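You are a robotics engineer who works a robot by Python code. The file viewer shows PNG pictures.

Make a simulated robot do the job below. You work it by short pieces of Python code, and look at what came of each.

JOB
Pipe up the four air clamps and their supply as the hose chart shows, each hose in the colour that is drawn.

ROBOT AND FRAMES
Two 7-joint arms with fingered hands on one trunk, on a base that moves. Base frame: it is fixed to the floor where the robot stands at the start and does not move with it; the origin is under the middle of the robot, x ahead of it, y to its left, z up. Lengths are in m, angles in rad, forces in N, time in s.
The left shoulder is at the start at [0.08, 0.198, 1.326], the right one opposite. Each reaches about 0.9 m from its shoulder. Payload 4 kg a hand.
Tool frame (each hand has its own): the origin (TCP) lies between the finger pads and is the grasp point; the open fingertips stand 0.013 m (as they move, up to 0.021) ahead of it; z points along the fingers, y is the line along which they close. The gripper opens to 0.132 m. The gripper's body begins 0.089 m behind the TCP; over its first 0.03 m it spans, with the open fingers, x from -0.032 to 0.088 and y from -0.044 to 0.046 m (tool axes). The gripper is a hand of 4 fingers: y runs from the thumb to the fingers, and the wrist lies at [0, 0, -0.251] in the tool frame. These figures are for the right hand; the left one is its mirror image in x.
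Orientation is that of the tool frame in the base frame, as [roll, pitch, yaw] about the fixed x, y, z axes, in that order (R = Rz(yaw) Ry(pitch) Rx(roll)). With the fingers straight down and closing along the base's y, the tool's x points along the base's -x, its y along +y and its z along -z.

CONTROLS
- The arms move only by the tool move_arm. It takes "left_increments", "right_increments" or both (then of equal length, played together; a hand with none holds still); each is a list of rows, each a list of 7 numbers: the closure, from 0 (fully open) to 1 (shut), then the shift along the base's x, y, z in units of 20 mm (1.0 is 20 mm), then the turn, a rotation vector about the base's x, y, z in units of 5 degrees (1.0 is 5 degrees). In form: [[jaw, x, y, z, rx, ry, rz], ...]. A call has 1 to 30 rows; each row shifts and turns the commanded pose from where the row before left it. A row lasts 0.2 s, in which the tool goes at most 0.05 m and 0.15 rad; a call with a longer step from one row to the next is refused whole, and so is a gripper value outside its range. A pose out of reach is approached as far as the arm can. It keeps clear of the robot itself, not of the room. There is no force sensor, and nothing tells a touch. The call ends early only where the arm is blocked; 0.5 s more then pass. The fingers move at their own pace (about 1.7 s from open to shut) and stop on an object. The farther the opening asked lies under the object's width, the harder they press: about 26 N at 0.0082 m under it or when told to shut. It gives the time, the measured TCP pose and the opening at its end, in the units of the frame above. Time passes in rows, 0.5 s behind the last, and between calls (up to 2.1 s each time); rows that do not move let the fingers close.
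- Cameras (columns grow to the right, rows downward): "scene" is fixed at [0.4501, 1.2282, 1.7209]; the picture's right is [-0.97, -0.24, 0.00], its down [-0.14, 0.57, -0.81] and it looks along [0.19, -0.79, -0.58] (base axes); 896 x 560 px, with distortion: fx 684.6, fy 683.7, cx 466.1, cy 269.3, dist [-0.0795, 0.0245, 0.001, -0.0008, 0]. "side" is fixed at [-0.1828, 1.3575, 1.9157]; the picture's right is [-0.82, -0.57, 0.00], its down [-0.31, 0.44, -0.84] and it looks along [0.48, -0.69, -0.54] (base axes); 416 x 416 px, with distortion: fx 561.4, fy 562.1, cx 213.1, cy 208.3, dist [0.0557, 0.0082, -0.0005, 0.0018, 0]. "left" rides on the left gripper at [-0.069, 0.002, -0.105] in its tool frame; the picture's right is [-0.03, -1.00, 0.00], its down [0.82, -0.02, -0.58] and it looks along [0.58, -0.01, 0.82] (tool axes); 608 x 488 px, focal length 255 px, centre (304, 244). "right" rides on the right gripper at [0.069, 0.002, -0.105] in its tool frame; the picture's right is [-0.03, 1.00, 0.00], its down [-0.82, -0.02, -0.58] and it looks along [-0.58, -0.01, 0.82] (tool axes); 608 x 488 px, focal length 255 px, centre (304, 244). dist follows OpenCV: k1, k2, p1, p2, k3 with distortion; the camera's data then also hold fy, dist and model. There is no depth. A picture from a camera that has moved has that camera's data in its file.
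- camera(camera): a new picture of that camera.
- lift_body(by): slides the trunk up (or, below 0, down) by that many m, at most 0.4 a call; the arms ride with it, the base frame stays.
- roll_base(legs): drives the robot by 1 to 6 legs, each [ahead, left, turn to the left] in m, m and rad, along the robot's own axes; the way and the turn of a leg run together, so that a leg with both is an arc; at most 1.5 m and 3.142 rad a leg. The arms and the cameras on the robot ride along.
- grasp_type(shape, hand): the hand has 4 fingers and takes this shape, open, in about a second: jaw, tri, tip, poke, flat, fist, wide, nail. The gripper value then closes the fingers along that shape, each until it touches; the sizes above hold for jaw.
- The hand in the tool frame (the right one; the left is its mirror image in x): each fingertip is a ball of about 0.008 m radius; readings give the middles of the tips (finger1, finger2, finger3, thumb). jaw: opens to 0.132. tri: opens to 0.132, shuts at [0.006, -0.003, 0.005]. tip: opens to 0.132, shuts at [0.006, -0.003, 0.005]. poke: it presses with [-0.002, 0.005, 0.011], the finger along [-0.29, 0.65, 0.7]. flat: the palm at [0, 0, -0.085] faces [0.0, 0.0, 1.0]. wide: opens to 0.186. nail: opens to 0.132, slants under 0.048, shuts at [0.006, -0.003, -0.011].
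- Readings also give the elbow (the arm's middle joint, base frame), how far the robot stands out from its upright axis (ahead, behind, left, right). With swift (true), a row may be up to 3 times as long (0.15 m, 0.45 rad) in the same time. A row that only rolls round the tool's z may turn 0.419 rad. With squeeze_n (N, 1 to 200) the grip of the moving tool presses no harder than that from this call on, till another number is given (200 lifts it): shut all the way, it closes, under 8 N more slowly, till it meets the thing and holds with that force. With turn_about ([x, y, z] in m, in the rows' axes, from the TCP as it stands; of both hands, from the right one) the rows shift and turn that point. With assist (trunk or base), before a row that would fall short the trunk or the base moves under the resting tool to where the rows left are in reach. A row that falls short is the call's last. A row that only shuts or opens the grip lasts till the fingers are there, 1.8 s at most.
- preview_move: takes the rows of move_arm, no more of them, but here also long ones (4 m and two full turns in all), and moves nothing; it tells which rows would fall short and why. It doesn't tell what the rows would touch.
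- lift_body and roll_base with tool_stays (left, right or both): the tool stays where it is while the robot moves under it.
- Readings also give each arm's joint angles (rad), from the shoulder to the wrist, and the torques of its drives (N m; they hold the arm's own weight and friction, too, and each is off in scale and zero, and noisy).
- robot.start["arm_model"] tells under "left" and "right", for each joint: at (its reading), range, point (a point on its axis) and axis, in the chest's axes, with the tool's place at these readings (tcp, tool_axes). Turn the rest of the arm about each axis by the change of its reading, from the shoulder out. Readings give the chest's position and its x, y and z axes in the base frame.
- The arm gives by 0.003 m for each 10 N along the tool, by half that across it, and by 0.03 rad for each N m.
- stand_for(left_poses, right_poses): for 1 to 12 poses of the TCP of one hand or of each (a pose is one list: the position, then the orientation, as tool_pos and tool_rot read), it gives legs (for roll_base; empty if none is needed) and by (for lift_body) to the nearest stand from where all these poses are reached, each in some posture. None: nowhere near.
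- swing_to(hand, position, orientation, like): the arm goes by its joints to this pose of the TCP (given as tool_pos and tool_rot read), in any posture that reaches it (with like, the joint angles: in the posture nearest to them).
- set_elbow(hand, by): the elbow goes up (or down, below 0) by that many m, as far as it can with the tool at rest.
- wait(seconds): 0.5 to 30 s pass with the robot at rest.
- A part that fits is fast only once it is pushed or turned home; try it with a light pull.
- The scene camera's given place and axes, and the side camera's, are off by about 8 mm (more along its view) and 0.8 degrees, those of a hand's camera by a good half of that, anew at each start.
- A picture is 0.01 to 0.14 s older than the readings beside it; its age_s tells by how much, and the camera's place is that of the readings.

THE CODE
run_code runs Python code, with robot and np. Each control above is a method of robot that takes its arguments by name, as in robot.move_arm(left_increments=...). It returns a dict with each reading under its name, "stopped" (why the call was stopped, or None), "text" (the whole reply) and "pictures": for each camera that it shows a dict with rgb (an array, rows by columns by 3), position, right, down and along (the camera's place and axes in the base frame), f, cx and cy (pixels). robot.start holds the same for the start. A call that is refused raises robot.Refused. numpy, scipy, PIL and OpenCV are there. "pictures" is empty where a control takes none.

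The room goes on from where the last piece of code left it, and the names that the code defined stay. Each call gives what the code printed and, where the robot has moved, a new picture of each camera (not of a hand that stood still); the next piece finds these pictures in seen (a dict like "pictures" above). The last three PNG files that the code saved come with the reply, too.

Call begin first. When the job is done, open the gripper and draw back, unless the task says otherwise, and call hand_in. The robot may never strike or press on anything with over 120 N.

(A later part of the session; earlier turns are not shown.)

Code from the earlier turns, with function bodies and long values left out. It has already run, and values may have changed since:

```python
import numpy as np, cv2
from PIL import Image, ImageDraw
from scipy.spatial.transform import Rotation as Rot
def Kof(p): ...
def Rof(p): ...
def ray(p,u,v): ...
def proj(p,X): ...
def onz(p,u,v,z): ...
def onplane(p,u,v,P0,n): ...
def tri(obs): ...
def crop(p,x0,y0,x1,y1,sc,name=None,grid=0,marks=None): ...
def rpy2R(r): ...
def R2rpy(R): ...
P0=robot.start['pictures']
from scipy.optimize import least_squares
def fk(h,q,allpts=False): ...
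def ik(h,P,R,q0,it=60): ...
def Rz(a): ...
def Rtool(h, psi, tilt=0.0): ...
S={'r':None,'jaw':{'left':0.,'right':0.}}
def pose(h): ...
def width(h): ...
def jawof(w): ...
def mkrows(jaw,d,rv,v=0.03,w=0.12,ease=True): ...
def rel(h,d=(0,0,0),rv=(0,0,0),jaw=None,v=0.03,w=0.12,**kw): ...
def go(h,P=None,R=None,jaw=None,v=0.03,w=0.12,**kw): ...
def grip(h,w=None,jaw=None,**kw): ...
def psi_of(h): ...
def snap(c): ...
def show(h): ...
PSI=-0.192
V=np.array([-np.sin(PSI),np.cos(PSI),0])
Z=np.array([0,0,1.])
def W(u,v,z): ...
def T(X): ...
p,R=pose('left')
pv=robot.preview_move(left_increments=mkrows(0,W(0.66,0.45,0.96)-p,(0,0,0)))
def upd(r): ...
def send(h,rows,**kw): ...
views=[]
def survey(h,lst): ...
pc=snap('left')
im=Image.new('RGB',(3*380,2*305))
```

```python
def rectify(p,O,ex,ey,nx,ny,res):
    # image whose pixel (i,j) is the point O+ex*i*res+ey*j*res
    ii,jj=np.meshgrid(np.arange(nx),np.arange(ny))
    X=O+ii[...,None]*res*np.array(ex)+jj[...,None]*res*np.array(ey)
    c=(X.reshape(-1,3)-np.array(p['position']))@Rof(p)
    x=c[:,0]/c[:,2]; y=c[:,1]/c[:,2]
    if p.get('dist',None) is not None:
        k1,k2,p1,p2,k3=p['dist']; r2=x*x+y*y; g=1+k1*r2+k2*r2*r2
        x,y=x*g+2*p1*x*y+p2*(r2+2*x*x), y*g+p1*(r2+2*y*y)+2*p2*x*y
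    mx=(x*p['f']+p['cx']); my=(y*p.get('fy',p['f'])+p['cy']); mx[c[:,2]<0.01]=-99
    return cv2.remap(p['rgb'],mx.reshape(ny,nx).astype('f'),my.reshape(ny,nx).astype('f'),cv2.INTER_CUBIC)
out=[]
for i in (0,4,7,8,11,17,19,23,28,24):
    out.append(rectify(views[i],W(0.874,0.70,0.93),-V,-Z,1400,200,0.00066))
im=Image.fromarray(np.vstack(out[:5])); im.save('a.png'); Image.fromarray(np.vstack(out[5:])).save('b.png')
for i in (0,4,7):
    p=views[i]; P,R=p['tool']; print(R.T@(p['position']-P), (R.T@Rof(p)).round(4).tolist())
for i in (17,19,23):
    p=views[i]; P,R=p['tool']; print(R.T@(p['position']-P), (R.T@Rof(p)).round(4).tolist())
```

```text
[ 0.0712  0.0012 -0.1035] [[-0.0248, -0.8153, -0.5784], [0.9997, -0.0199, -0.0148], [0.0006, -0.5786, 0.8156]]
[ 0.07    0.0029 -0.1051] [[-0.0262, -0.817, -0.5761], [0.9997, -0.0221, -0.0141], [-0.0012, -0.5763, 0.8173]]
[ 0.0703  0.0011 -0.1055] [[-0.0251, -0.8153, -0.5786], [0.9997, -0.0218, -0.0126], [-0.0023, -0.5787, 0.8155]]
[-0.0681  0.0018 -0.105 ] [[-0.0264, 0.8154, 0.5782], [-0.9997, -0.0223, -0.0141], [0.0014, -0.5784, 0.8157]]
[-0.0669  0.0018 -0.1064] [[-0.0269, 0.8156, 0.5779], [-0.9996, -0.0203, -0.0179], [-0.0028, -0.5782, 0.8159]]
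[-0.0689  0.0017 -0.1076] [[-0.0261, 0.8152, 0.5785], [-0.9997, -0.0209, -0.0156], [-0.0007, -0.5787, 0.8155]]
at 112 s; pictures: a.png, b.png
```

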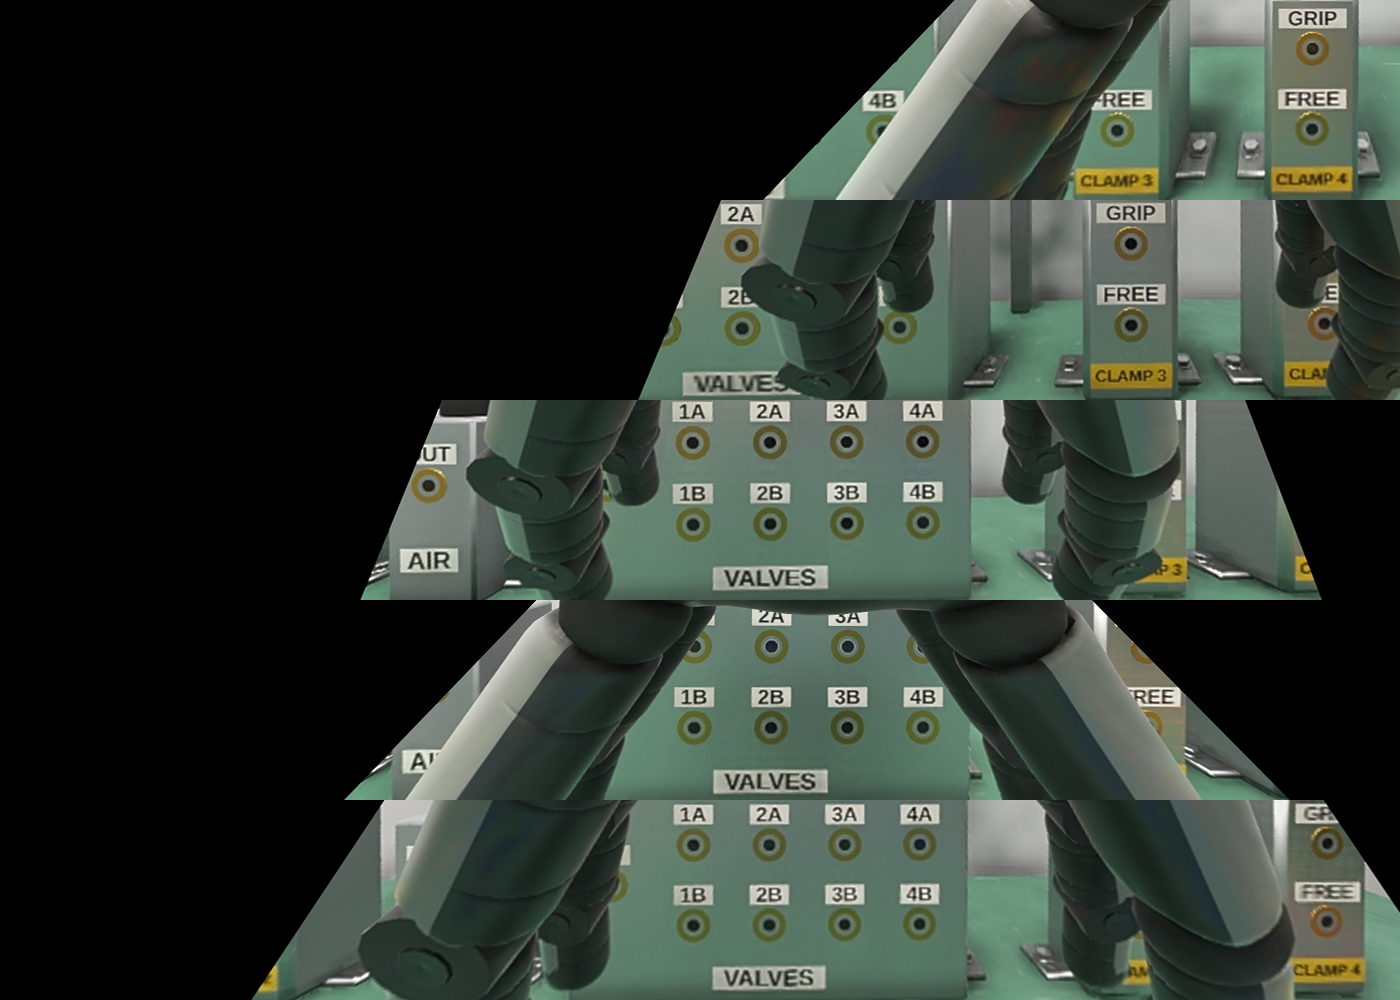

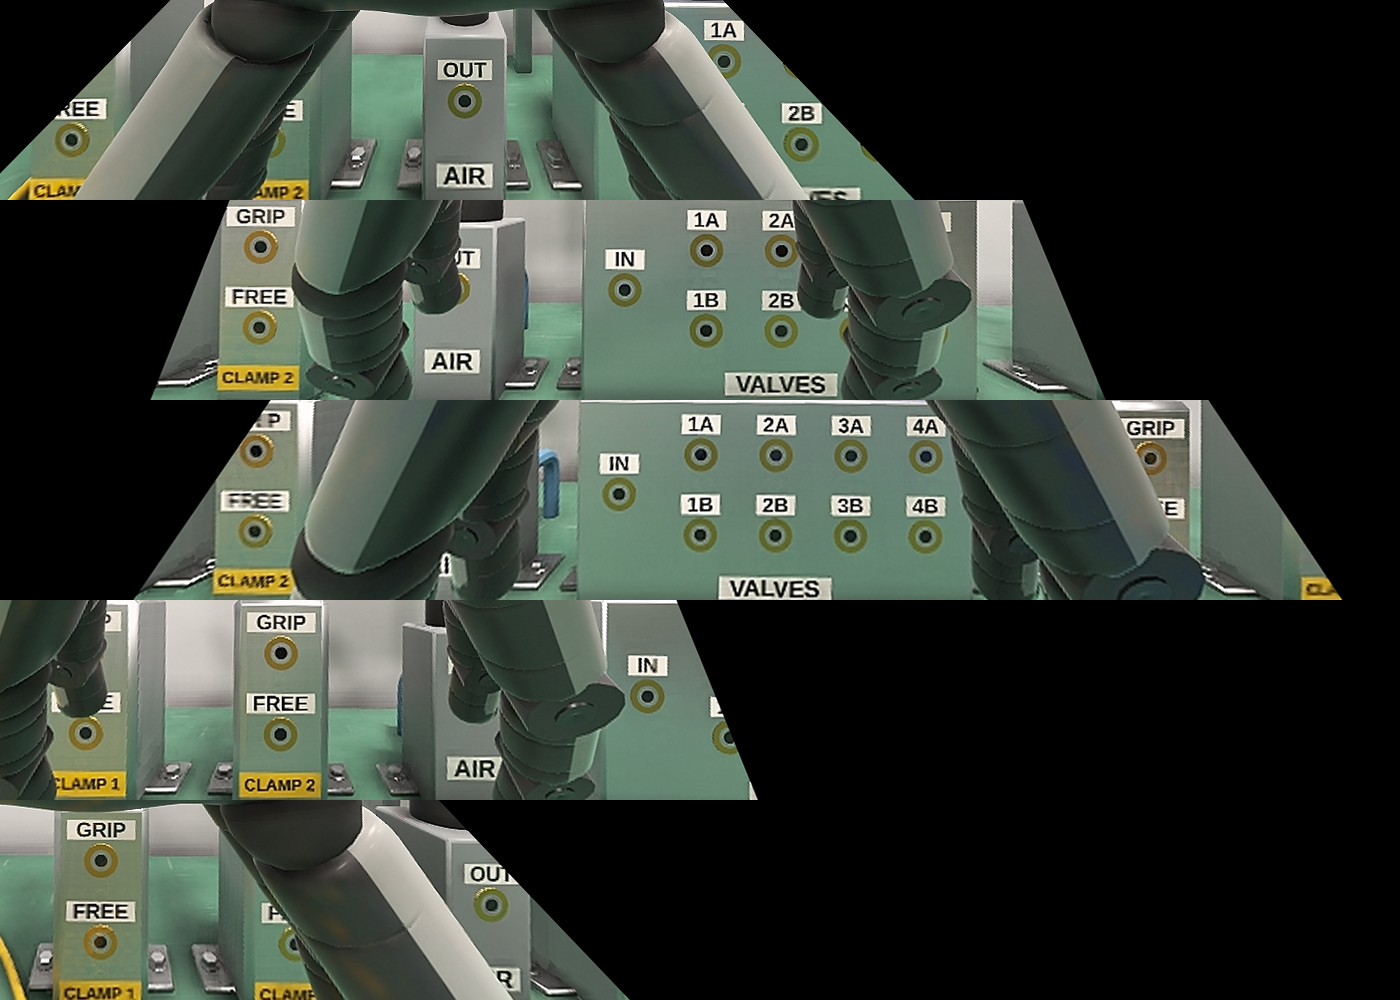

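```python
PORT={'C1G':(0.635,0.895),'C1F':(0.635,0.842),'C2G':(0.522,0.895),'C2F':(0.522,0.842),'OUT':(0.40,0.868),'IN':(0.29,0.868),
 'C3G':(-0.045,0.897),'C3F':(-0.045,0.843),'C4G':(-0.17,0.897),'C4F':(-0.17,0.843)}
for i in range(4):
    PORT['%dA'%(i+1)]=(0.24-0.05*i,0.897); PORT['%dB'%(i+1)]=(0.24-0.05*i,0.843)
PORT={k:W(0.874,*a) for k,a in PORT.items()}
# template from a good view
RES=0.00033
t=rectify(views[7],W(0.874,0.70-770*0.00066+39*RES,0.93-123.5*0.00066+39*RES),-V,-Z,79,79,RES).astype('f')
def feat(a):
    a=a.astype('f'); g=a.mean(2); y=(a[...,0]+a[...,1])/2-a[...,2]
    return np.dstack([g,y*1.0]).astype('f')
ft=feat(t); yy,xx=np.mgrid[-39:40,-39:40]; rr=np.hypot(xx,yy)
prof=np.array([ft[(rr>=r-.7)&(rr<r+.7)].mean(0) for r in range(40)]); print(prof[::2].T.round())
TM=np.dstack([np.interp(rr,np.arange(40),prof[:,c]) for c in range(2)]).astype('f')
def detect_port(p,X,rad=0.018):
    n=int(rad/RES)+39
    a=rectify(p,X+V*n*RES+Z*n*RES,-V,-Z,2*n+1,2*n+1,RES)
    m=cv2.matchTemplate(feat(a),TM,cv2.TM_CCOEFF_NORMED); m=np.nan_to_num(m)
    j,i=np.unravel_index(m.argmax(),m.shape); s=m[j,i]
    if min(i,j)==0 or max(i,j)==m.shape[0]-1: return None,0
    di=0.5*(m[j,i-1]-m[j,i+1])/(m[j,i-1]-2*s+m[j,i+1]-1e-9); dj=0.5*(m[j-1,i]-m[j+1,i])/(m[j-1,i]-2*s+m[j+1,i]-1e-9)
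    Y=X-V*(i+di+39-n)*RES-Z*(j+dj+39-n)*RES
    return proj(p,Y),s
obs=[]
for vi,p in enumerate(views):
    if vi in (13,14,15,16): continue
    for k,X in PORT.items():
        c=(X-p['position'])@Rof(p)
        if c[2]<0.03: continue
        uv=proj(p,X)
        if not(10<uv[0]<598 and 10<uv[1]<478): continue
        d,s=detect_port(p,X,0.022)
        if s>0.8: obs.append((vi,k,d,s))
print(len(obs)); 
from collections import Counter; print(Counter(o[1] for o in obs))
NOM={'right':(np.array([0.069,0.002,-0.105]),None),'left':(np.array([-0.069,0.002,-0.105]),None)}
for h in NOM:
    vs=[p for p in views if p['cam']==h]
    NOM[h]=(np.mean([p['tool'][1].T@(p['position']-p['tool'][0]) for p in vs],0),Rot.from_matrix([p['tool'][1].T@Rof(p) for p in vs]).mean().as_matrix())
    print(h,NOM[h])
def camfix(p,x,mode):
    if mode=='cam': o=np.array(p['position']); R=Rof(p)
    else:
        P,Rt=p['tool']; o=P+Rt@NOM[p['cam']][0]; R=Rt@NOM[p['cam']][1]
    o=o+R@x[:3]; R=R@Rot.from_rotvec(x[3:6]).as_matrix()
    q=dict(p); q.update(position=o,right=R[:,0],down=R[:,1],along=R[:,2],f=p['f']*(1+x[6])); return q
keys=list(PORT)
for mode in ('cam','tool'):
    def res(x):
        cs={vi:camfix(views[vi],x[:7] if views[vi]['cam']=='right' else x[7:14],mode) for vi in set(o[0] for o in obs)}
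        Xs=x[14:].reshape(-1,3)
        return np.concatenate([proj(cs[vi],Xs[keys.index(k)])-d for vi,k,d,s in obs]+[x[[6,13]]*100])
    sol=least_squares(res,np.r_[np.zeros(14),np.array([PORT[k] for k in keys]).ravel()],loss='soft_l1',x_scale=0.001)
    e=res(sol.x); print(mode,'rms',e.std(),'med',np.median(abs(e)),sol.x[:7],sol.x[7:14])
    for k,X in zip(keys,sol.x[14:].reshape(-1,3)): print('  ',k,T(X))
```

```text
[[ 24.  23.  22.  18.  15.  29.  68. 106. 114. 113. 104.  85.  71.  69.  70.  69.  74.  91. 106. 108.]
 [ -0.  -0.   0.   1.   1.   2.   2.   3.   4.   8.  16.  27.  37.  45.  47.  42.  33.  22.  12.   5.]]
130
Counter({'2B': 13, '4B': 11, '2A': 11, '1B': 11, '3A': 9, '3B': 8, '4A': 8, '1A': 7, 'IN': 7, 'C2F': 7, 'C4F': 6, 'OUT': 6, 'C1F': 6, 'C3F': 5, 'C2G': 5, 'C1G': 5, 'C3G': 3, 'C4G': 2})
right (array([ 0.07  ,  0.0021, -0.1053]), array([[-0.0248, -0.8162, -0.5772],
       [ 0.9997, -0.0206, -0.0138],
       [-0.0006, -0.5774,  0.8165]]))
left (array([-0.0691,  0.0012, -0.106 ]), array([[-0.0254,  0.8162,  0.5772],
       [-0.9997, -0.0209, -0.0145],
       [ 0.0002, -0.5774,  0.8165]]))
cam rms 1.8382658563846799 med 0.49692529931888885 [ 0.0007 -0.0009  0.0022  0.0084 -0.0131  0.0092  0.001 ] [-0.0011 -0.0011  0.0004 -0.0114 -0.0054 -0.0078 -0.0088]
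   C1G [0.8599 0.6324 0.9002]
   C1F [0.8601 0.6323 0.8498]
   C2G [0.8598 0.5123 0.9005]
   C2F [0.8597 0.5124 0.8507]
   OUT [0.8605 0.3924 0.8746]
   IN [0.8586 0.2855 0.8758]
   C3G [ 0.8607 -0.0478  0.8998]
   C3F [ 0.8609 -0.0476  0.8497]
   C4G [ 0.8612 -0.168   0.8991]
   C4F [ 0.8606 -0.1679  0.8503]
   1A [0.8605 0.2346 0.9005]
   1B [0.8595 0.2344 0.8509]
   2A [0.8592 0.1875 0.9008]
   2B [0.8594 0.1876 0.8509]
   3A [0.8601 0.1403 0.9006]
   3B [0.8594 0.1403 0.8509]
   4A [0.8609 0.0933 0.9004]
   4B [0.8603 0.0931 0.8503]
tool rms 1.8778645184549014 med 0.4273903469194238 [ 0.0019 -0.0016  0.004   0.0126 -0.0127  0.0065 -0.0023] [-0.0001 -0.0048  0.0005 -0.0187 -0.0052 -0.009  -0.001 ]
   C1G [0.8565 0.6333 0.899 ]
   C1F [0.8571 0.6331 0.8489]
   C2G [0.8598 0.5129 0.8977]
   C2F [0.8601 0.5131 0.8469]
   OUT [0.8583 0.3933 0.8731]
   IN [0.8593 0.2863 0.873 ]
   C3G [ 0.8584 -0.0459  0.8988]
   C3F [ 0.8583 -0.0459  0.8491]
   C4G [ 0.8594 -0.1652  0.8994]
   C4F [ 0.8595 -0.1655  0.8484]
   1A [0.8589 0.2355 0.8984]
   1B [0.8586 0.2353 0.8489]
   2A [0.8594 0.1887 0.8985]
   2B [0.8589 0.1884 0.8488]
   3A [0.8605 0.1417 0.8983]
   3B [0.8595 0.1416 0.8485]
   4A [0.8609 0.0945 0.898 ]
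   4B [0.8588 0.0951 0.8491]
at 112 s; pictures: none, as the robot has not moved
```

```python
mode='cam'
sol=least_squares(res,np.r_[np.zeros(14),np.array([PORT[k] for k in keys]).ravel()],loss='soft_l1',x_scale=0.001)
e=res(sol.x)[:-2].reshape(-1,2)
for o,ee in zip(obs,e):
    if np.abs(ee).max()>2.2: print(o[0],o[1],o[2],round(o[3],2),ee)
obs2=[o for o,ee in zip(obs,e) if np.abs(ee).max()<5]
vis=sorted(set(o[0] for o in obs2))
def layout(y):
    # y: psi,u,z0, v of C1,C2,OUT,IN,1A,pitch,C3,C4, rowgap
    ps,u,z0,c1,c2,ou,inn,v1,pit,c3,c4,g=y
    UU=np.array([np.cos(ps),np.sin(ps),0]); VV=np.array([-np.sin(ps),np.cos(ps),0])
    D={'C1G':(c1,1),'C1F':(c1,0),'C2G':(c2,1),'C2F':(c2,0),'C3G':(c3,1),'C3F':(c3,0),'C4G':(c4,1),'C4F':(c4,0),'OUT':(ou,.5),'IN':(inn,.5)}
    for i in range(4): D['%dA'%(i+1)]=(v1-pit*i,1); D['%dB'%(i+1)]=(v1-pit*i,0)
    return {k:UU*u+VV*a+Z*(z0+g*b) for k,(a,b) in D.items()}
def mkcam(p,o,R):
    q=dict(p); q.update(position=o,right=R[:,0],down=R[:,1],along=R[:,2]); return q
def res2(x,parts=False):
    L=layout(x[12:24]); E=[];A=[];B=[]; cs={}
    for n,vi in enumerate(vis):
        p=views[vi]; h=p['cam']; d=x[24+6*n:30+6*n]; c=x[:6] if h=='right' else x[6:12]
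        # true nominal camera pose
        o=p['position']+d[:3]; R=Rot.from_rotvec(d[3:]).as_matrix()@Rof(p)
        A.append(d)
        Rt=R@NOM[h][1].T; Pt=o-Rt@NOM[h][0]
        B.append(np.r_[Pt-p['tool'][0],Rot.from_matrix(Rt@p['tool'][1].T).as_rotvec()])
        cs[vi]=mkcam(p,o+R@c[:3],R@Rot.from_rotvec(c[3:]).as_matrix())
    for vi,k,d,s in obs2: E.append(proj(cs[vi],L[k])-d)
    E,A,B=map(np.array,(E,A,B))
    if parts: return E,A,B
    return np.r_[E.ravel()/0.25,(A/SA).ravel(),(B/SB).ravel()]
SA=np.array([.001]*3+[.002]*3); SB=SA.copy()
x0=np.r_[np.zeros(12),PSI,0.86,0.85,0.632,0.512,0.392,0.2855,0.2345,0.047,-0.048,-0.168,0.05,np.zeros(6*len(vis))]
s2=least_squares(res2,x0,loss='soft_l1',x_scale=0.001,max_nfev=30)
E,A,B=res2(s2.x,True); print(E.std(0),'cam',A.std(0),'tool',B.std(0)); print(s2.x[:6],s2.x[6:12],s2.x[12:24])
for vi,a,b in zip(vis,A,B): print(vi,(a*1000).round(1),(b*1000).round(1))
```

```text
12 4B [ 26.4964 347.4572] 0.94 [ 2.3101 -0.8265]
27 3A [ 48.3564 385.4314] 0.83 [-17.5787   1.265 ]
27 4A [ 28.3921 389.5114] 0.81 [-14.963    0.7778]
27 4B [ 54.5129 351.4556] 0.81 [-15.1926   2.3322]
[0.0414 0.0328] cam [0.0005 0.0004 0.0006 0.0007 0.0007 0.0008] tool [0.0005 0.0006 0.0007 0.0007 0.0007 0.0008]
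[ 0.0014 -0.0026  0.0033  0.0039 -0.0136  0.0078] [-0.001  -0.0014 -0.001  -0.0091 -0.0032 -0.007 ] [-0.1903  0.8598  0.8497  0.6312  0.5113  0.3915  0.2843  0.2333  0.047  -0.0483 -0.1682  0.05  ]
0 [ 0.7  0.2  0.3  0.8  0.6 -0.1] [-0.6 -0.5 -1.4 -0.7 -0.7 -0.1]
1 [ 0.1  0.3 -0.6  0.7  0.   0.3] [ 0.6 -0.3  0.1 -0.1  0.1 -0.4]
2 [-0.7  0.5  1.4 -0.8 -0.3  0.3] [ 1.2 -0.8 -0.2 -0.2  0.3  0.3]
3 [-0.6  0.4 -0.1 -0.   0.   1. ] [ 0.4 -0.8  0.6 -0.   0.  -0.7]
4 [ 0.4 -0.2  0.3 -1.2 -0.5  0.3] [ 0.6  0.5  0.   0.3  0.5 -0.5]
5 [ 0.1  0.2 -0.4  0.4 -0.9 -1.6] [ 0.2 -0.2  0.8  0.1  0.7  1.7]
6 [ 0.4 -0.7 -0.4  0.8  0.5 -0.6] [-0.9  0.4 -0.3  0.3 -0.3 -0.1]
7 [ 0.   0.6 -0.5 -0.2  1.4 -0.2] [-0.5 -0.2 -0.5  1.  -0.6  0.5]
8 [-0.  -0.2 -0.1 -0.9 -0.   0.8] [-0.1 -0.9 -0.1  1.1  0.2 -1.2]
9 [-0.6 -0.1 -0.1 -0.6 -1.4 -1.2] [-0.2  0.8  0.7  0.8  1.5  1.1]
10 [ 0.5 -1.   0.6  0.2  0.6 -0.5] [-0.6  0.5  0.7 -0.1 -2.  -0.1]
11 [-0.1  0.4 -0.3 -0.8  1.   0.5] [-0.1  0.4 -0.4 -1.   0.1 -0.4]
12 [ 0.2  0.1  0.2  0.2 -0.3  0.6] [ 0.4  0.8 -0.4  0.3  0.2  0.2]
17 [-0.3  0.3  0.4  1.4  0.4 -1.1] [ 0.7 -0.5 -0.4  0.1 -0.6 -0.1]
18 [ 0.5 -0.4  0.4 -0.2 -0.8 -0.6] [ 0.3  0.6 -0.1  0.3  0.1  1.1]
19 [-1.3  0.5 -0.7 -0.4  0.8 -1.2] [ 0.1 -0.1  0.9  1.  -0.4  1.8]
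20 [-0.6 -0.7 -0.1 -0.4  0.3 -1.2] [ 0.2 -0.1 -0.5  0.3  0.3  0.5]
21 [-0.2  0.4  1.   0.5 -0.1  0.1] [-0.5 -0.6 -1.   0.5 -0.   0.1]
22 [ 0.1 -0.6  0.4  0.6  0.2  0.9] [-0.6 -0.  -1.1 -0.6 -0.2 -1.6]
23 [ 0.7  0.7 -0.6 -0.6  0.8 -0.5] [ 0.3  0.3  1.1 -0.2 -0.9  0.4]
24 [-0.   0.5  0.2 -0.1  0.   0.2] [ 0.2 -0.6 -0.1  0.4 -0.3 -0.1]
25 [-1.2 -0.   0.3 -1.2  0.  -0.2] [-0.4 -1.1  0.7 -1.6  0.4 -0.1]
26 [-0.5  0.   0.6  0.8 -0.9  0.5] [ 1.   0.1 -0.9 -1.1  1.1 -0. ]
27 [-0.2 -0.3 -1.4  0.3  0.8 -1.3] [-0.7  1.2 -0.6  0.5 -0.1  1. ]
28 [ 0.4 -0.6  0.7  0.2 -1.6  1. ] [ 0.2  0.3  0.8 -1.3  0.5 -1.1]
29 [-0.  -0.   0.5  0.3  0.1  1.2] [ 0.1  0.2 -0.5 -0.4 -0.2 -1.1]
at 112 s; pictures: none, as the robot has not moved
```

```python
CAL={'right':s2.x[:6].copy(),'left':s2.x[6:12].copy()}
LAY=s2.x[12:24].copy(); PORT=layout(LAY); PSI=LAY[0]; UP=LAY[1]
U=np.array([np.cos(PSI),np.sin(PSI),0]); V=np.array([-np.sin(PSI),np.cos(PSI),0])
# true camera in tool frame
CT={h:(NOM[h][0]+NOM[h][1]@CAL[h][:3], NOM[h][1]@Rot.from_rotvec(CAL[h][3:]).as_matrix()) for h in CAL}
print(CT)
def fixcam(p):
    h=p['cam']; Rc=Rof(p); R1=Rc@NOM[h][1].T; P1=np.array(p['position'])-R1@NOM[h][0]
    P2,R2=p['tool']; R=Rot.from_matrix([R1,R2]).mean().as_matrix()
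    o=(np.array(p['position'])+P2+R2@NOM[h][0])/2; P=o-R@NOM[h][0]
    q=mkcam(p,P+R@CT[h][0],R@CT[h][1]); q['tool']=(P,R); return q
def look(h): return fixcam(snap(h))
FV={}
for n,vi in enumerate(vis):
    p=views[vi]; h=p['cam']; d=s2.x[24+6*n:30+6*n]; c=CAL[h]
    o=p['position']+d[:3]; R=Rot.from_rotvec(d[3:]).as_matrix()@Rof(p)
    FV[vi]=mkcam(p,o+R@c[:3],R@Rot.from_rotvec(c[3:]).as_matrix())
def top(p,uc,vc,z,hu,hv,res,grid=0.01,name=None):
    # top view: picture up = +u, picture right = -v
    nx=int(2*hv/res)+1; ny=int(2*hu/res)+1
    a=rectify(p,W(uc+hu,vc+hv,z),-V,-U,nx,ny,res); im=Image.fromarray(a); d=ImageDraw.Draw(im)
    if grid:
        us=np.arange(np.ceil((uc-hu)/grid),(uc+hu)/grid)*grid; vs=np.arange(np.ceil((vc-hv)/grid),(vc+hv)/grid)*grid
        for u in us:
            Y=(uc+hu-u)/res; d.text((2,Y-5),'%.0f'%(u*1000),fill=(255,0,255))
            for v in vs:
                X=(vc+hv-v)/res; d.line([(X-2,Y),(X+2,Y)],fill=(255,0,255)); d.line([(X,Y-2),(X,Y+2)],fill=(255,0,255))
        for v in vs: d.text(((vc+hv-v)/res-8,2),'%.0f'%(v*1000),fill=(255,0,255))
    if name: im.save(name)
    return im
def tile(ims,nc,name):
    w=max(i.size[0] for i in ims); hh=max(i.size[1] for i in ims); nr=-(-len(ims)//nc)
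    o=Image.new('RGB',(w*nc,hh*nr))
    for k,i in enumerate(ims): o.paste(i,(w*(k%nc),hh*(k//nc)))
    o.save(name)
tile([top(FV[i],0.755,-0.08,0.81,0.06,0.06,0.00025) for i in (0,1,2,3,4,5)],3,'a.png')
tile([top(FV[i],0.68,0.57,0.81,0.06,0.06,0.00025) for i in (24,26,27,12)]+[top(look('left'),0.68,0.57,0.81,0.06,0.06,0.00025)],3,'b.png')
```

```text
{'right': (array([ 0.0701,  0.0035, -0.101 ]), array([[-0.039 , -0.8182, -0.5735],
       [ 0.9992, -0.0285, -0.0273],
       [ 0.006 , -0.5742,  0.8187]])), 'left': (array([-0.0708,  0.0022, -0.106 ]), array([[-0.0292,  0.8107,  0.5847],
       [-0.9995, -0.0278, -0.0114],
       [ 0.007 , -0.5848,  0.8112]]))}
at 112 s; pictures: a.png, b.png
```

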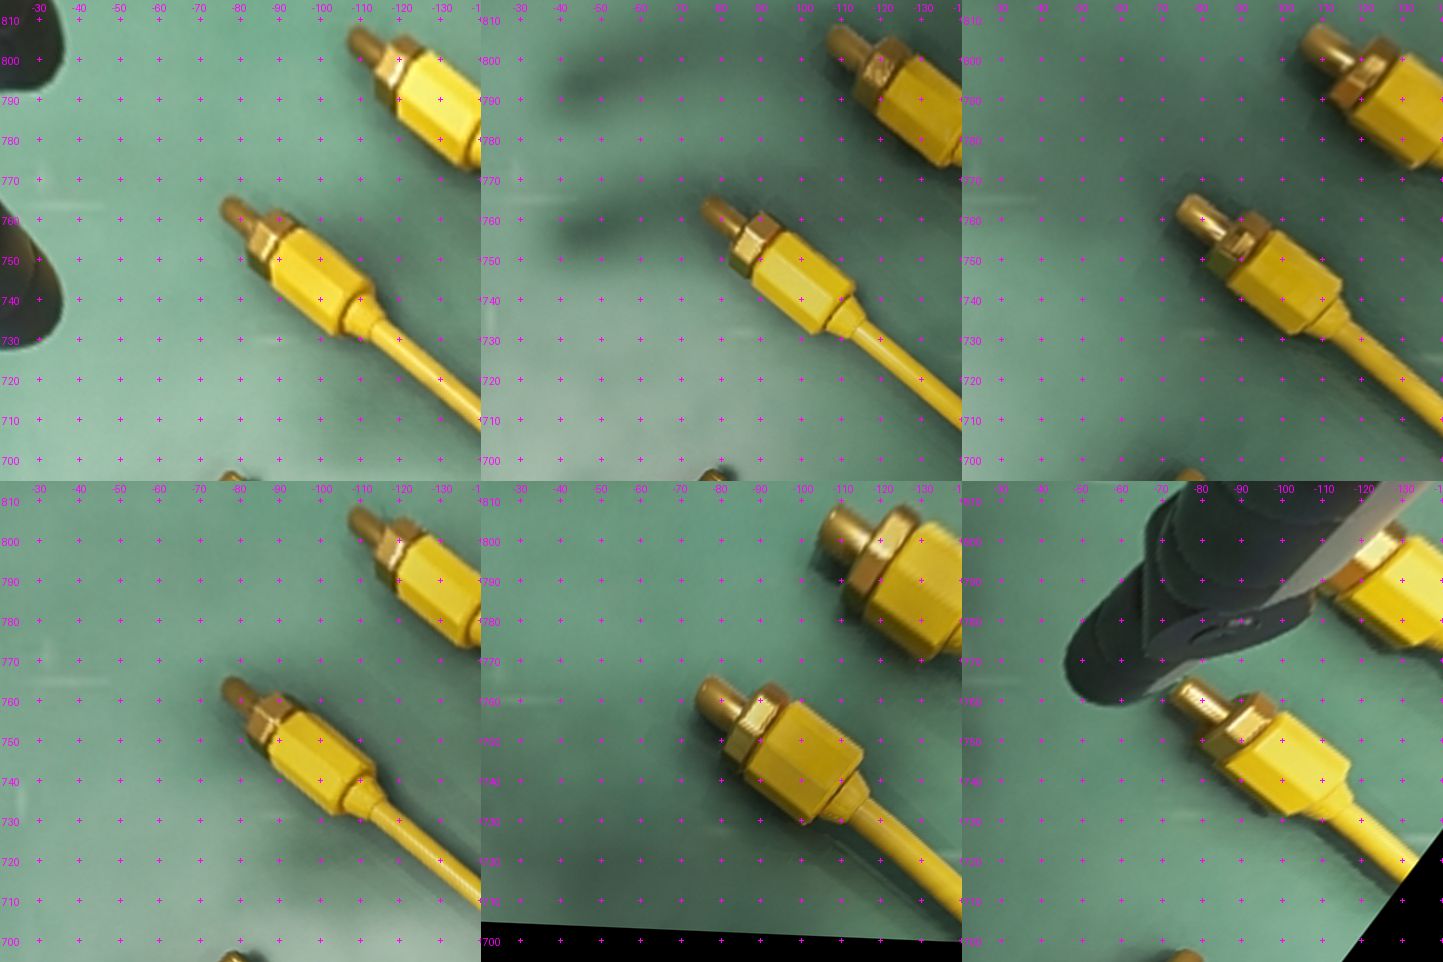

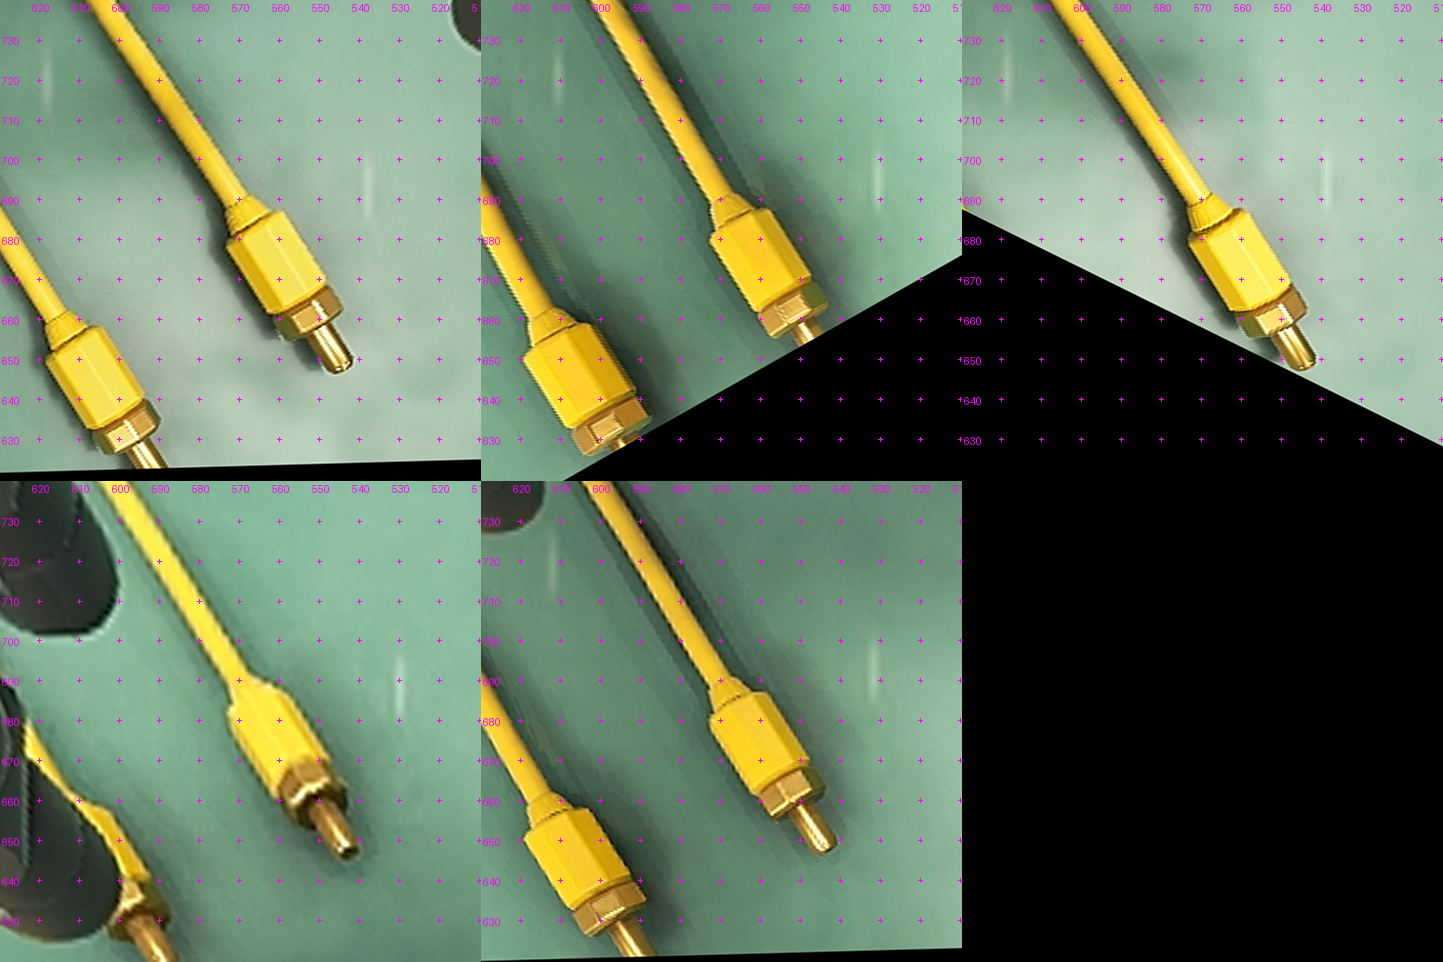

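```python
def fitfixed(p,pairs):
    def f(x):
        q=mkcam(p,p['position']+x[:3],Rot.from_rotvec(x[3:]).as_matrix()@Rof(p))
        return np.r_[np.concatenate([proj(q,X)-np.array(uv) for X,uv in pairs])/0.7,x[:3]/0.01,x[3:]/0.014]
    s=least_squares(f,np.zeros(6),loss='soft_l1'); print(s.x,f(s.x)[:-6].round(1)); x=s.x
    return p['position']+x[:3],Rot.from_rotvec(x[3:]).as_matrix()@Rof(p)
ya=W(0.648,0.544,0.809); yc=W(0.7645,-0.0765,0.809); yd=W(0.807,-0.108,0.809)
FIX={}
FIX['scene']=fitfixed(P0['scene'],[(PORT['C1G'],(279.7,361.8)),(PORT['C1F'],(284,381.8)),(PORT['C2G'],(318,321)),(PORT['C2F'],(321.3,341)),(PORT['OUT'],(353,295.4)),(PORT['IN'],(379.3,266.7)),(PORT['1A'],(390.3,245.2)),(PORT['4B'],(420.7,232)),(PORT['C4G'],(465.5,166.5)),(PORT['C4F'],(465.3,182.7)),(ya,(413,401.5)),(yc,(485.2,221.3)),(yd,(474.5,212))])
FIX['side']=fitfixed(P0['side'],[(PORT['C1G'],(70.7,244)),(PORT['C1F'],(73.5,256.5)),(PORT['C2G'],(103,228)),(PORT['C2F'],(104.7,240.5)),(PORT['OUT'],(134.7,221.5)),(PORT['IN'],(158.5,208)),(PORT['C4G'],(247.3,160)),(PORT['C4F'],(247,171)),(ya,(138,284.7)),(yc,(248,197)),(yd,(245.5,190))])
def lookf(c):
    p=snap(c); return mkcam(p,*FIX[c])
sc0=mkcam(P0['scene'],*FIX['scene'])
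top(sc0,0.68,0.22,0.805,0.36,0.68,0.0009,0.05,'a.png')
pr=look('right')
r0=dict(P0['right']); r0['cam']='right'; r0['tool']=(np.array(robot.start['right_tool_pos']),rpy2R(robot.start['right_tool_rot'])); r0=fixcam(r0)
tile([top(r0,0.66,-0.2,0.805,0.28,0.22,0.0006,0.05),top(pr,0.66,-0.2,0.805,0.28,0.22,0.0006,0.05)],2,'b.png')
```

```text
[ 0.0064 -0.0013  0.0044  0.0017  0.0036 -0.0156] [-0.3 -0.2 -0.   0.4  0.   0.   0.   0.  -0.1 -0.   0.1  0.4  0.  -0.2 -0.1  0.3 -0.  -0.   0.2  1.  -0.  -0.6 -0.  -0.4  0.2 -0.6]
[-0.0071  0.0066  0.0031 -0.0051  0.0009 -0.0027] [ 0.2 -0.7 -0.8  0.   0.5  0.1  0.3  0.4 -1.3 -1.9 -0.1  0.3 -0.2 -0.4 -0.4 -0.   0.3  1.2  0.6  0.1  0.5  0.1]
at 112 s; pictures: a.png, b.png
```

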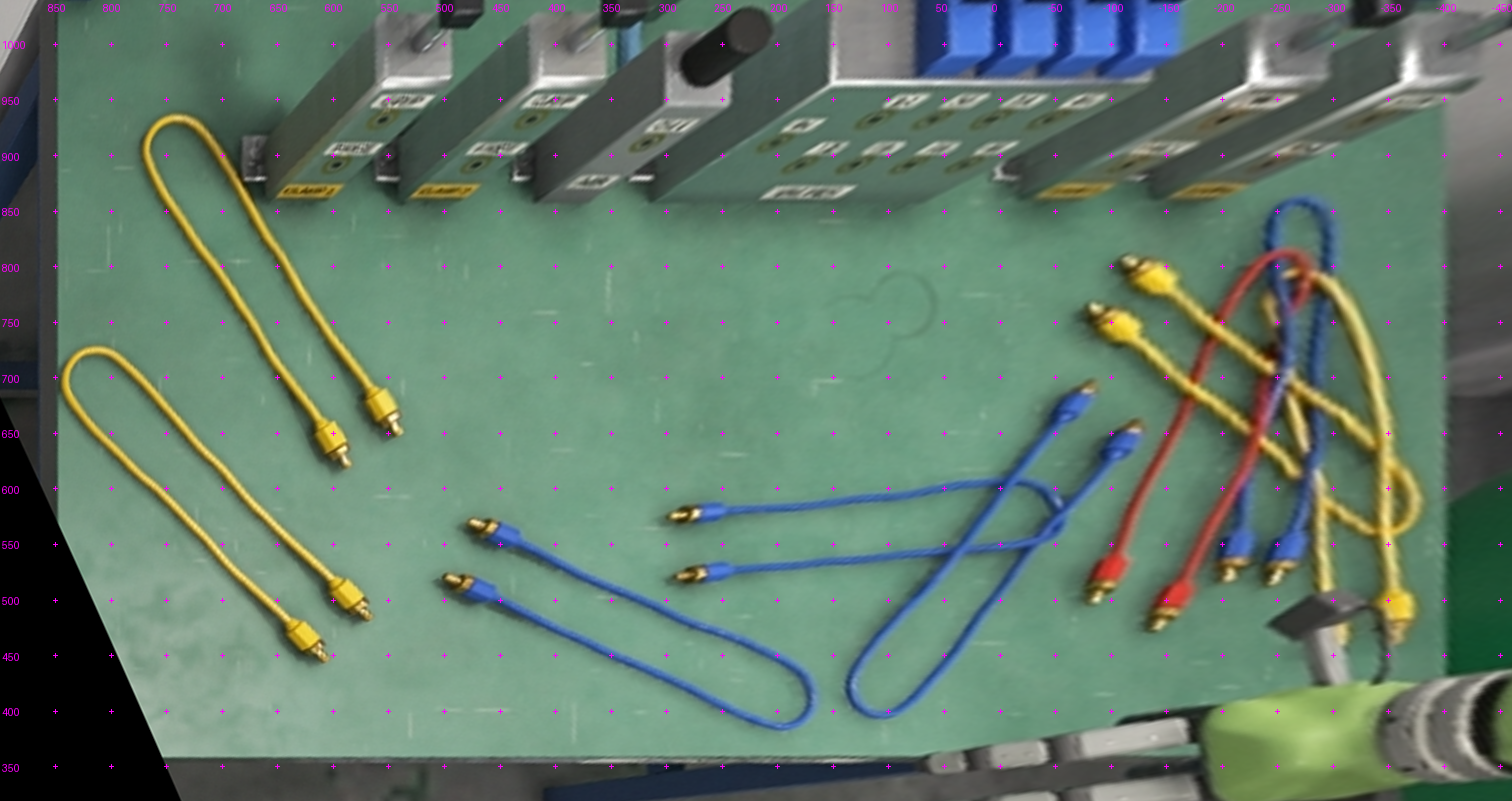

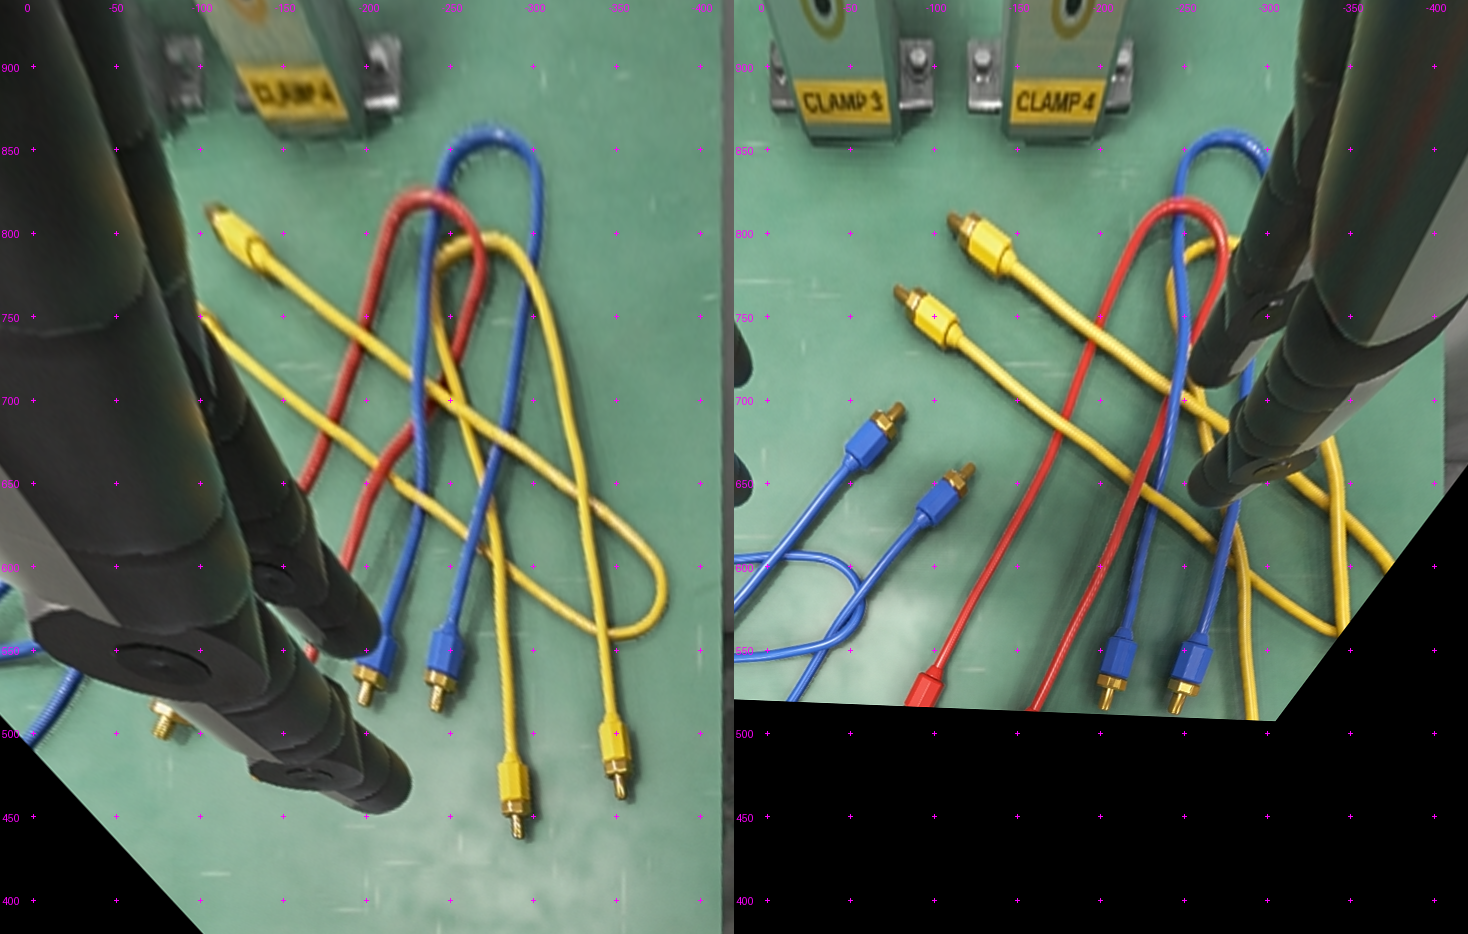

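```python
def hd(deg): a=np.radians(deg); return np.cos(a)*U+np.sin(a)*V
def cur_deg(h): return (np.degrees(psi_of(h)-PSI)+180)%360-180
def goy(h,P,deg,jaw=None,v=0.03,w=0.12,turn=None,tilt=0.,**kw):
    # go to P with heading deg (table frame); the way round is chosen by joint 7's room
    p,R=pose(h); d=np.zeros(3) if P is None else np.array(P)-p
    da=(deg-cur_deg(h)+180)%360-180
    q7=S['r'][h+'_joint angles'][6]; sg=1 if h=='left' else -1
    if turn is not None: da=da+360*turn
    elif abs(q7+sg*np.radians(da))>2.95 and abs(q7+sg*np.radians(da-360*np.sign(da)))<2.95: da-=360*np.sign(da)
    Rt=Rtool(h,PSI+np.radians(deg),np.radians(tilt))
    if abs(da)<90: return go(h,p+d,Rt,jaw,v,w,**kw)
    rel(h,d,(0,0,np.radians(da)),jaw,v,w,**kw)
    if not S['short']: go(h,p+d,Rt,jaw,v,w,**kw)
GR=0.034
def tcp_for(tip,deg,z): 
    P=W(tip[0],tip[1],z)-hd(deg)*(GR+0.018); return P
def st(h):
    p,R=pose(h); print(h,'uvz',T(p),'deg %.1f'%cur_deg(h),'zax',T(R[:,2]),'w',width(h),'q',S['r'][h+'_joint angles'])
goy('left',tcp_for((0.648,0.544),-148,0.89),-148,jaw=jawof(0.04)); st('left')
go('left',tcp_for((0.648,0.544),-148,0.85)); st('left')
p=look('left')
tile([top(p,0.67,0.56,0.809,0.06,0.06,0.0002)],1,'a.png')
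```

```text
left uvz [0.6938 0.5709 0.8898] deg -148.2 zax [ 0.0012  0.     -1.    ] w 0.0402 q [0.358, -0.346, 1.546, 0.654, 2.267, 2.351, -2.253]
left uvz [0.6908 0.5701 0.851 ] deg -148.2 zax [ 0.0022 -0.0017 -1.    ] w 0.0402 q [0.36, -0.36, 1.459, 0.677, 2.356, 2.217, -2.166]
at 119 s; pictures: scene, left, side, a.png
```

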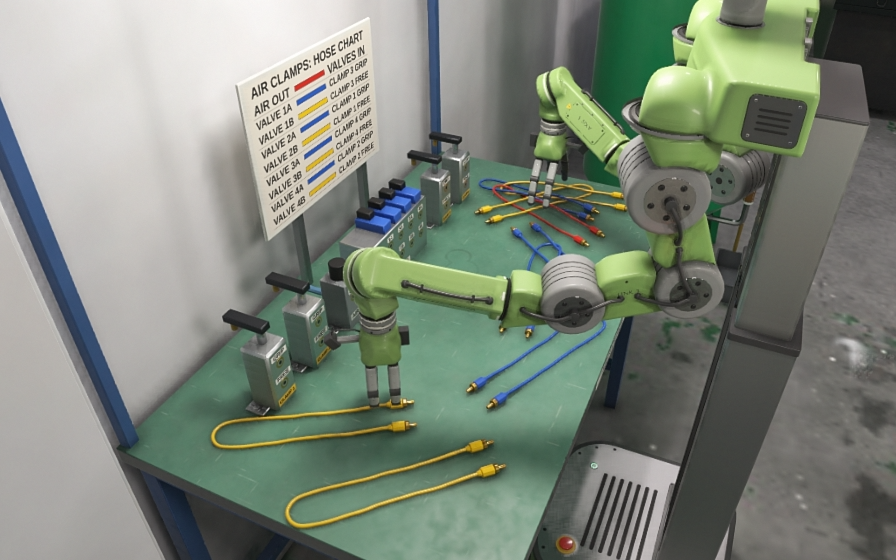

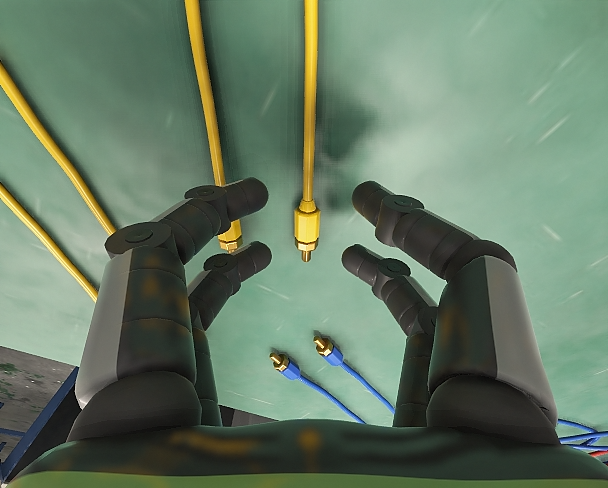

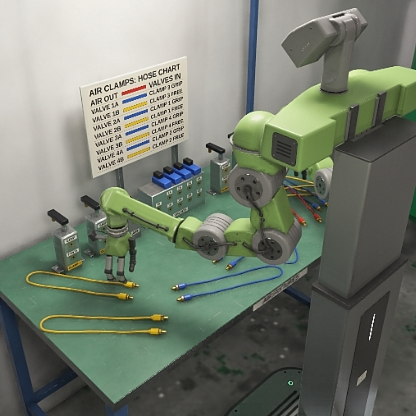

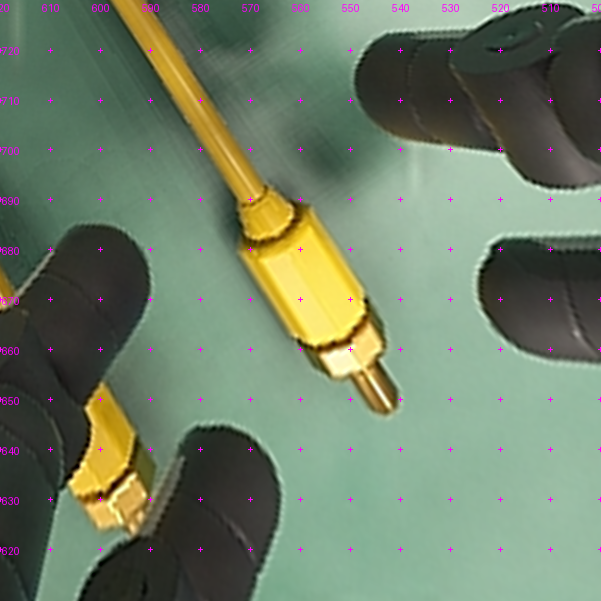

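```python
go('left',tcp_for((0.648,0.5425),-147.5,0.8155),Rtool('left',PSI+np.radians(-147.5)),v=0.012); st('left')
p1=look('left')
r=grip('left',jaw=1.0); st('left'); print(r['left_fingertips'])
p2=look('left')
r=rel('left',(0,0,0.04),v=0.008); st('left'); print(r['left_fingertips'])
p3=look('left'); s=lookf('scene')
def zoom(p,name=None,box=(224,130,384,330),sc=3): return crop(p,*box,sc).rotate(180)
c=proj(s,pose('left')[0])
tile([zoom(p1),zoom(p2),zoom(p3),crop(s,c[0]-50,c[1]-50,c[0]+46,c[1]+50,5)],4,'a.png')
```

```text
left uvz [0.6913 0.5703 0.8149] deg -147.2 zax [ 0.0009 -0.0013 -1.    ] w 0.0402 q [0.36, -0.335, 1.363, 0.665, 2.431, 2.089, -2.072]
left uvz [0.6912 0.5703 0.8154] deg -147.2 zax [ 0.0025 -0.0003 -1.    ] w 0.0 q [0.36, -0.337, 1.365, 0.665, 2.431, 2.089, -2.073]
[[-0.0182, 0.0123, 0.006], [0.0177, 0.0144, 0.0052], [0.0185, -0.0144, 0.0044], [-0.0177, -0.006, 0.0068]]
left uvz [0.6928 0.5715 0.8554] deg -147.2 zax [ 0.0025 -0.0003 -1.    ] w 0.0 q [0.36, -0.351, 1.471, 0.649, 2.361, 2.208, -2.143]
[[-0.0183, 0.0129, 0.0051], [0.0177, 0.0144, 0.0052], [0.018, -0.0123, 0.0045], [-0.0176, -0.0055, 0.0073]]
at 124 s; pictures: scene, left, side, a.png
```

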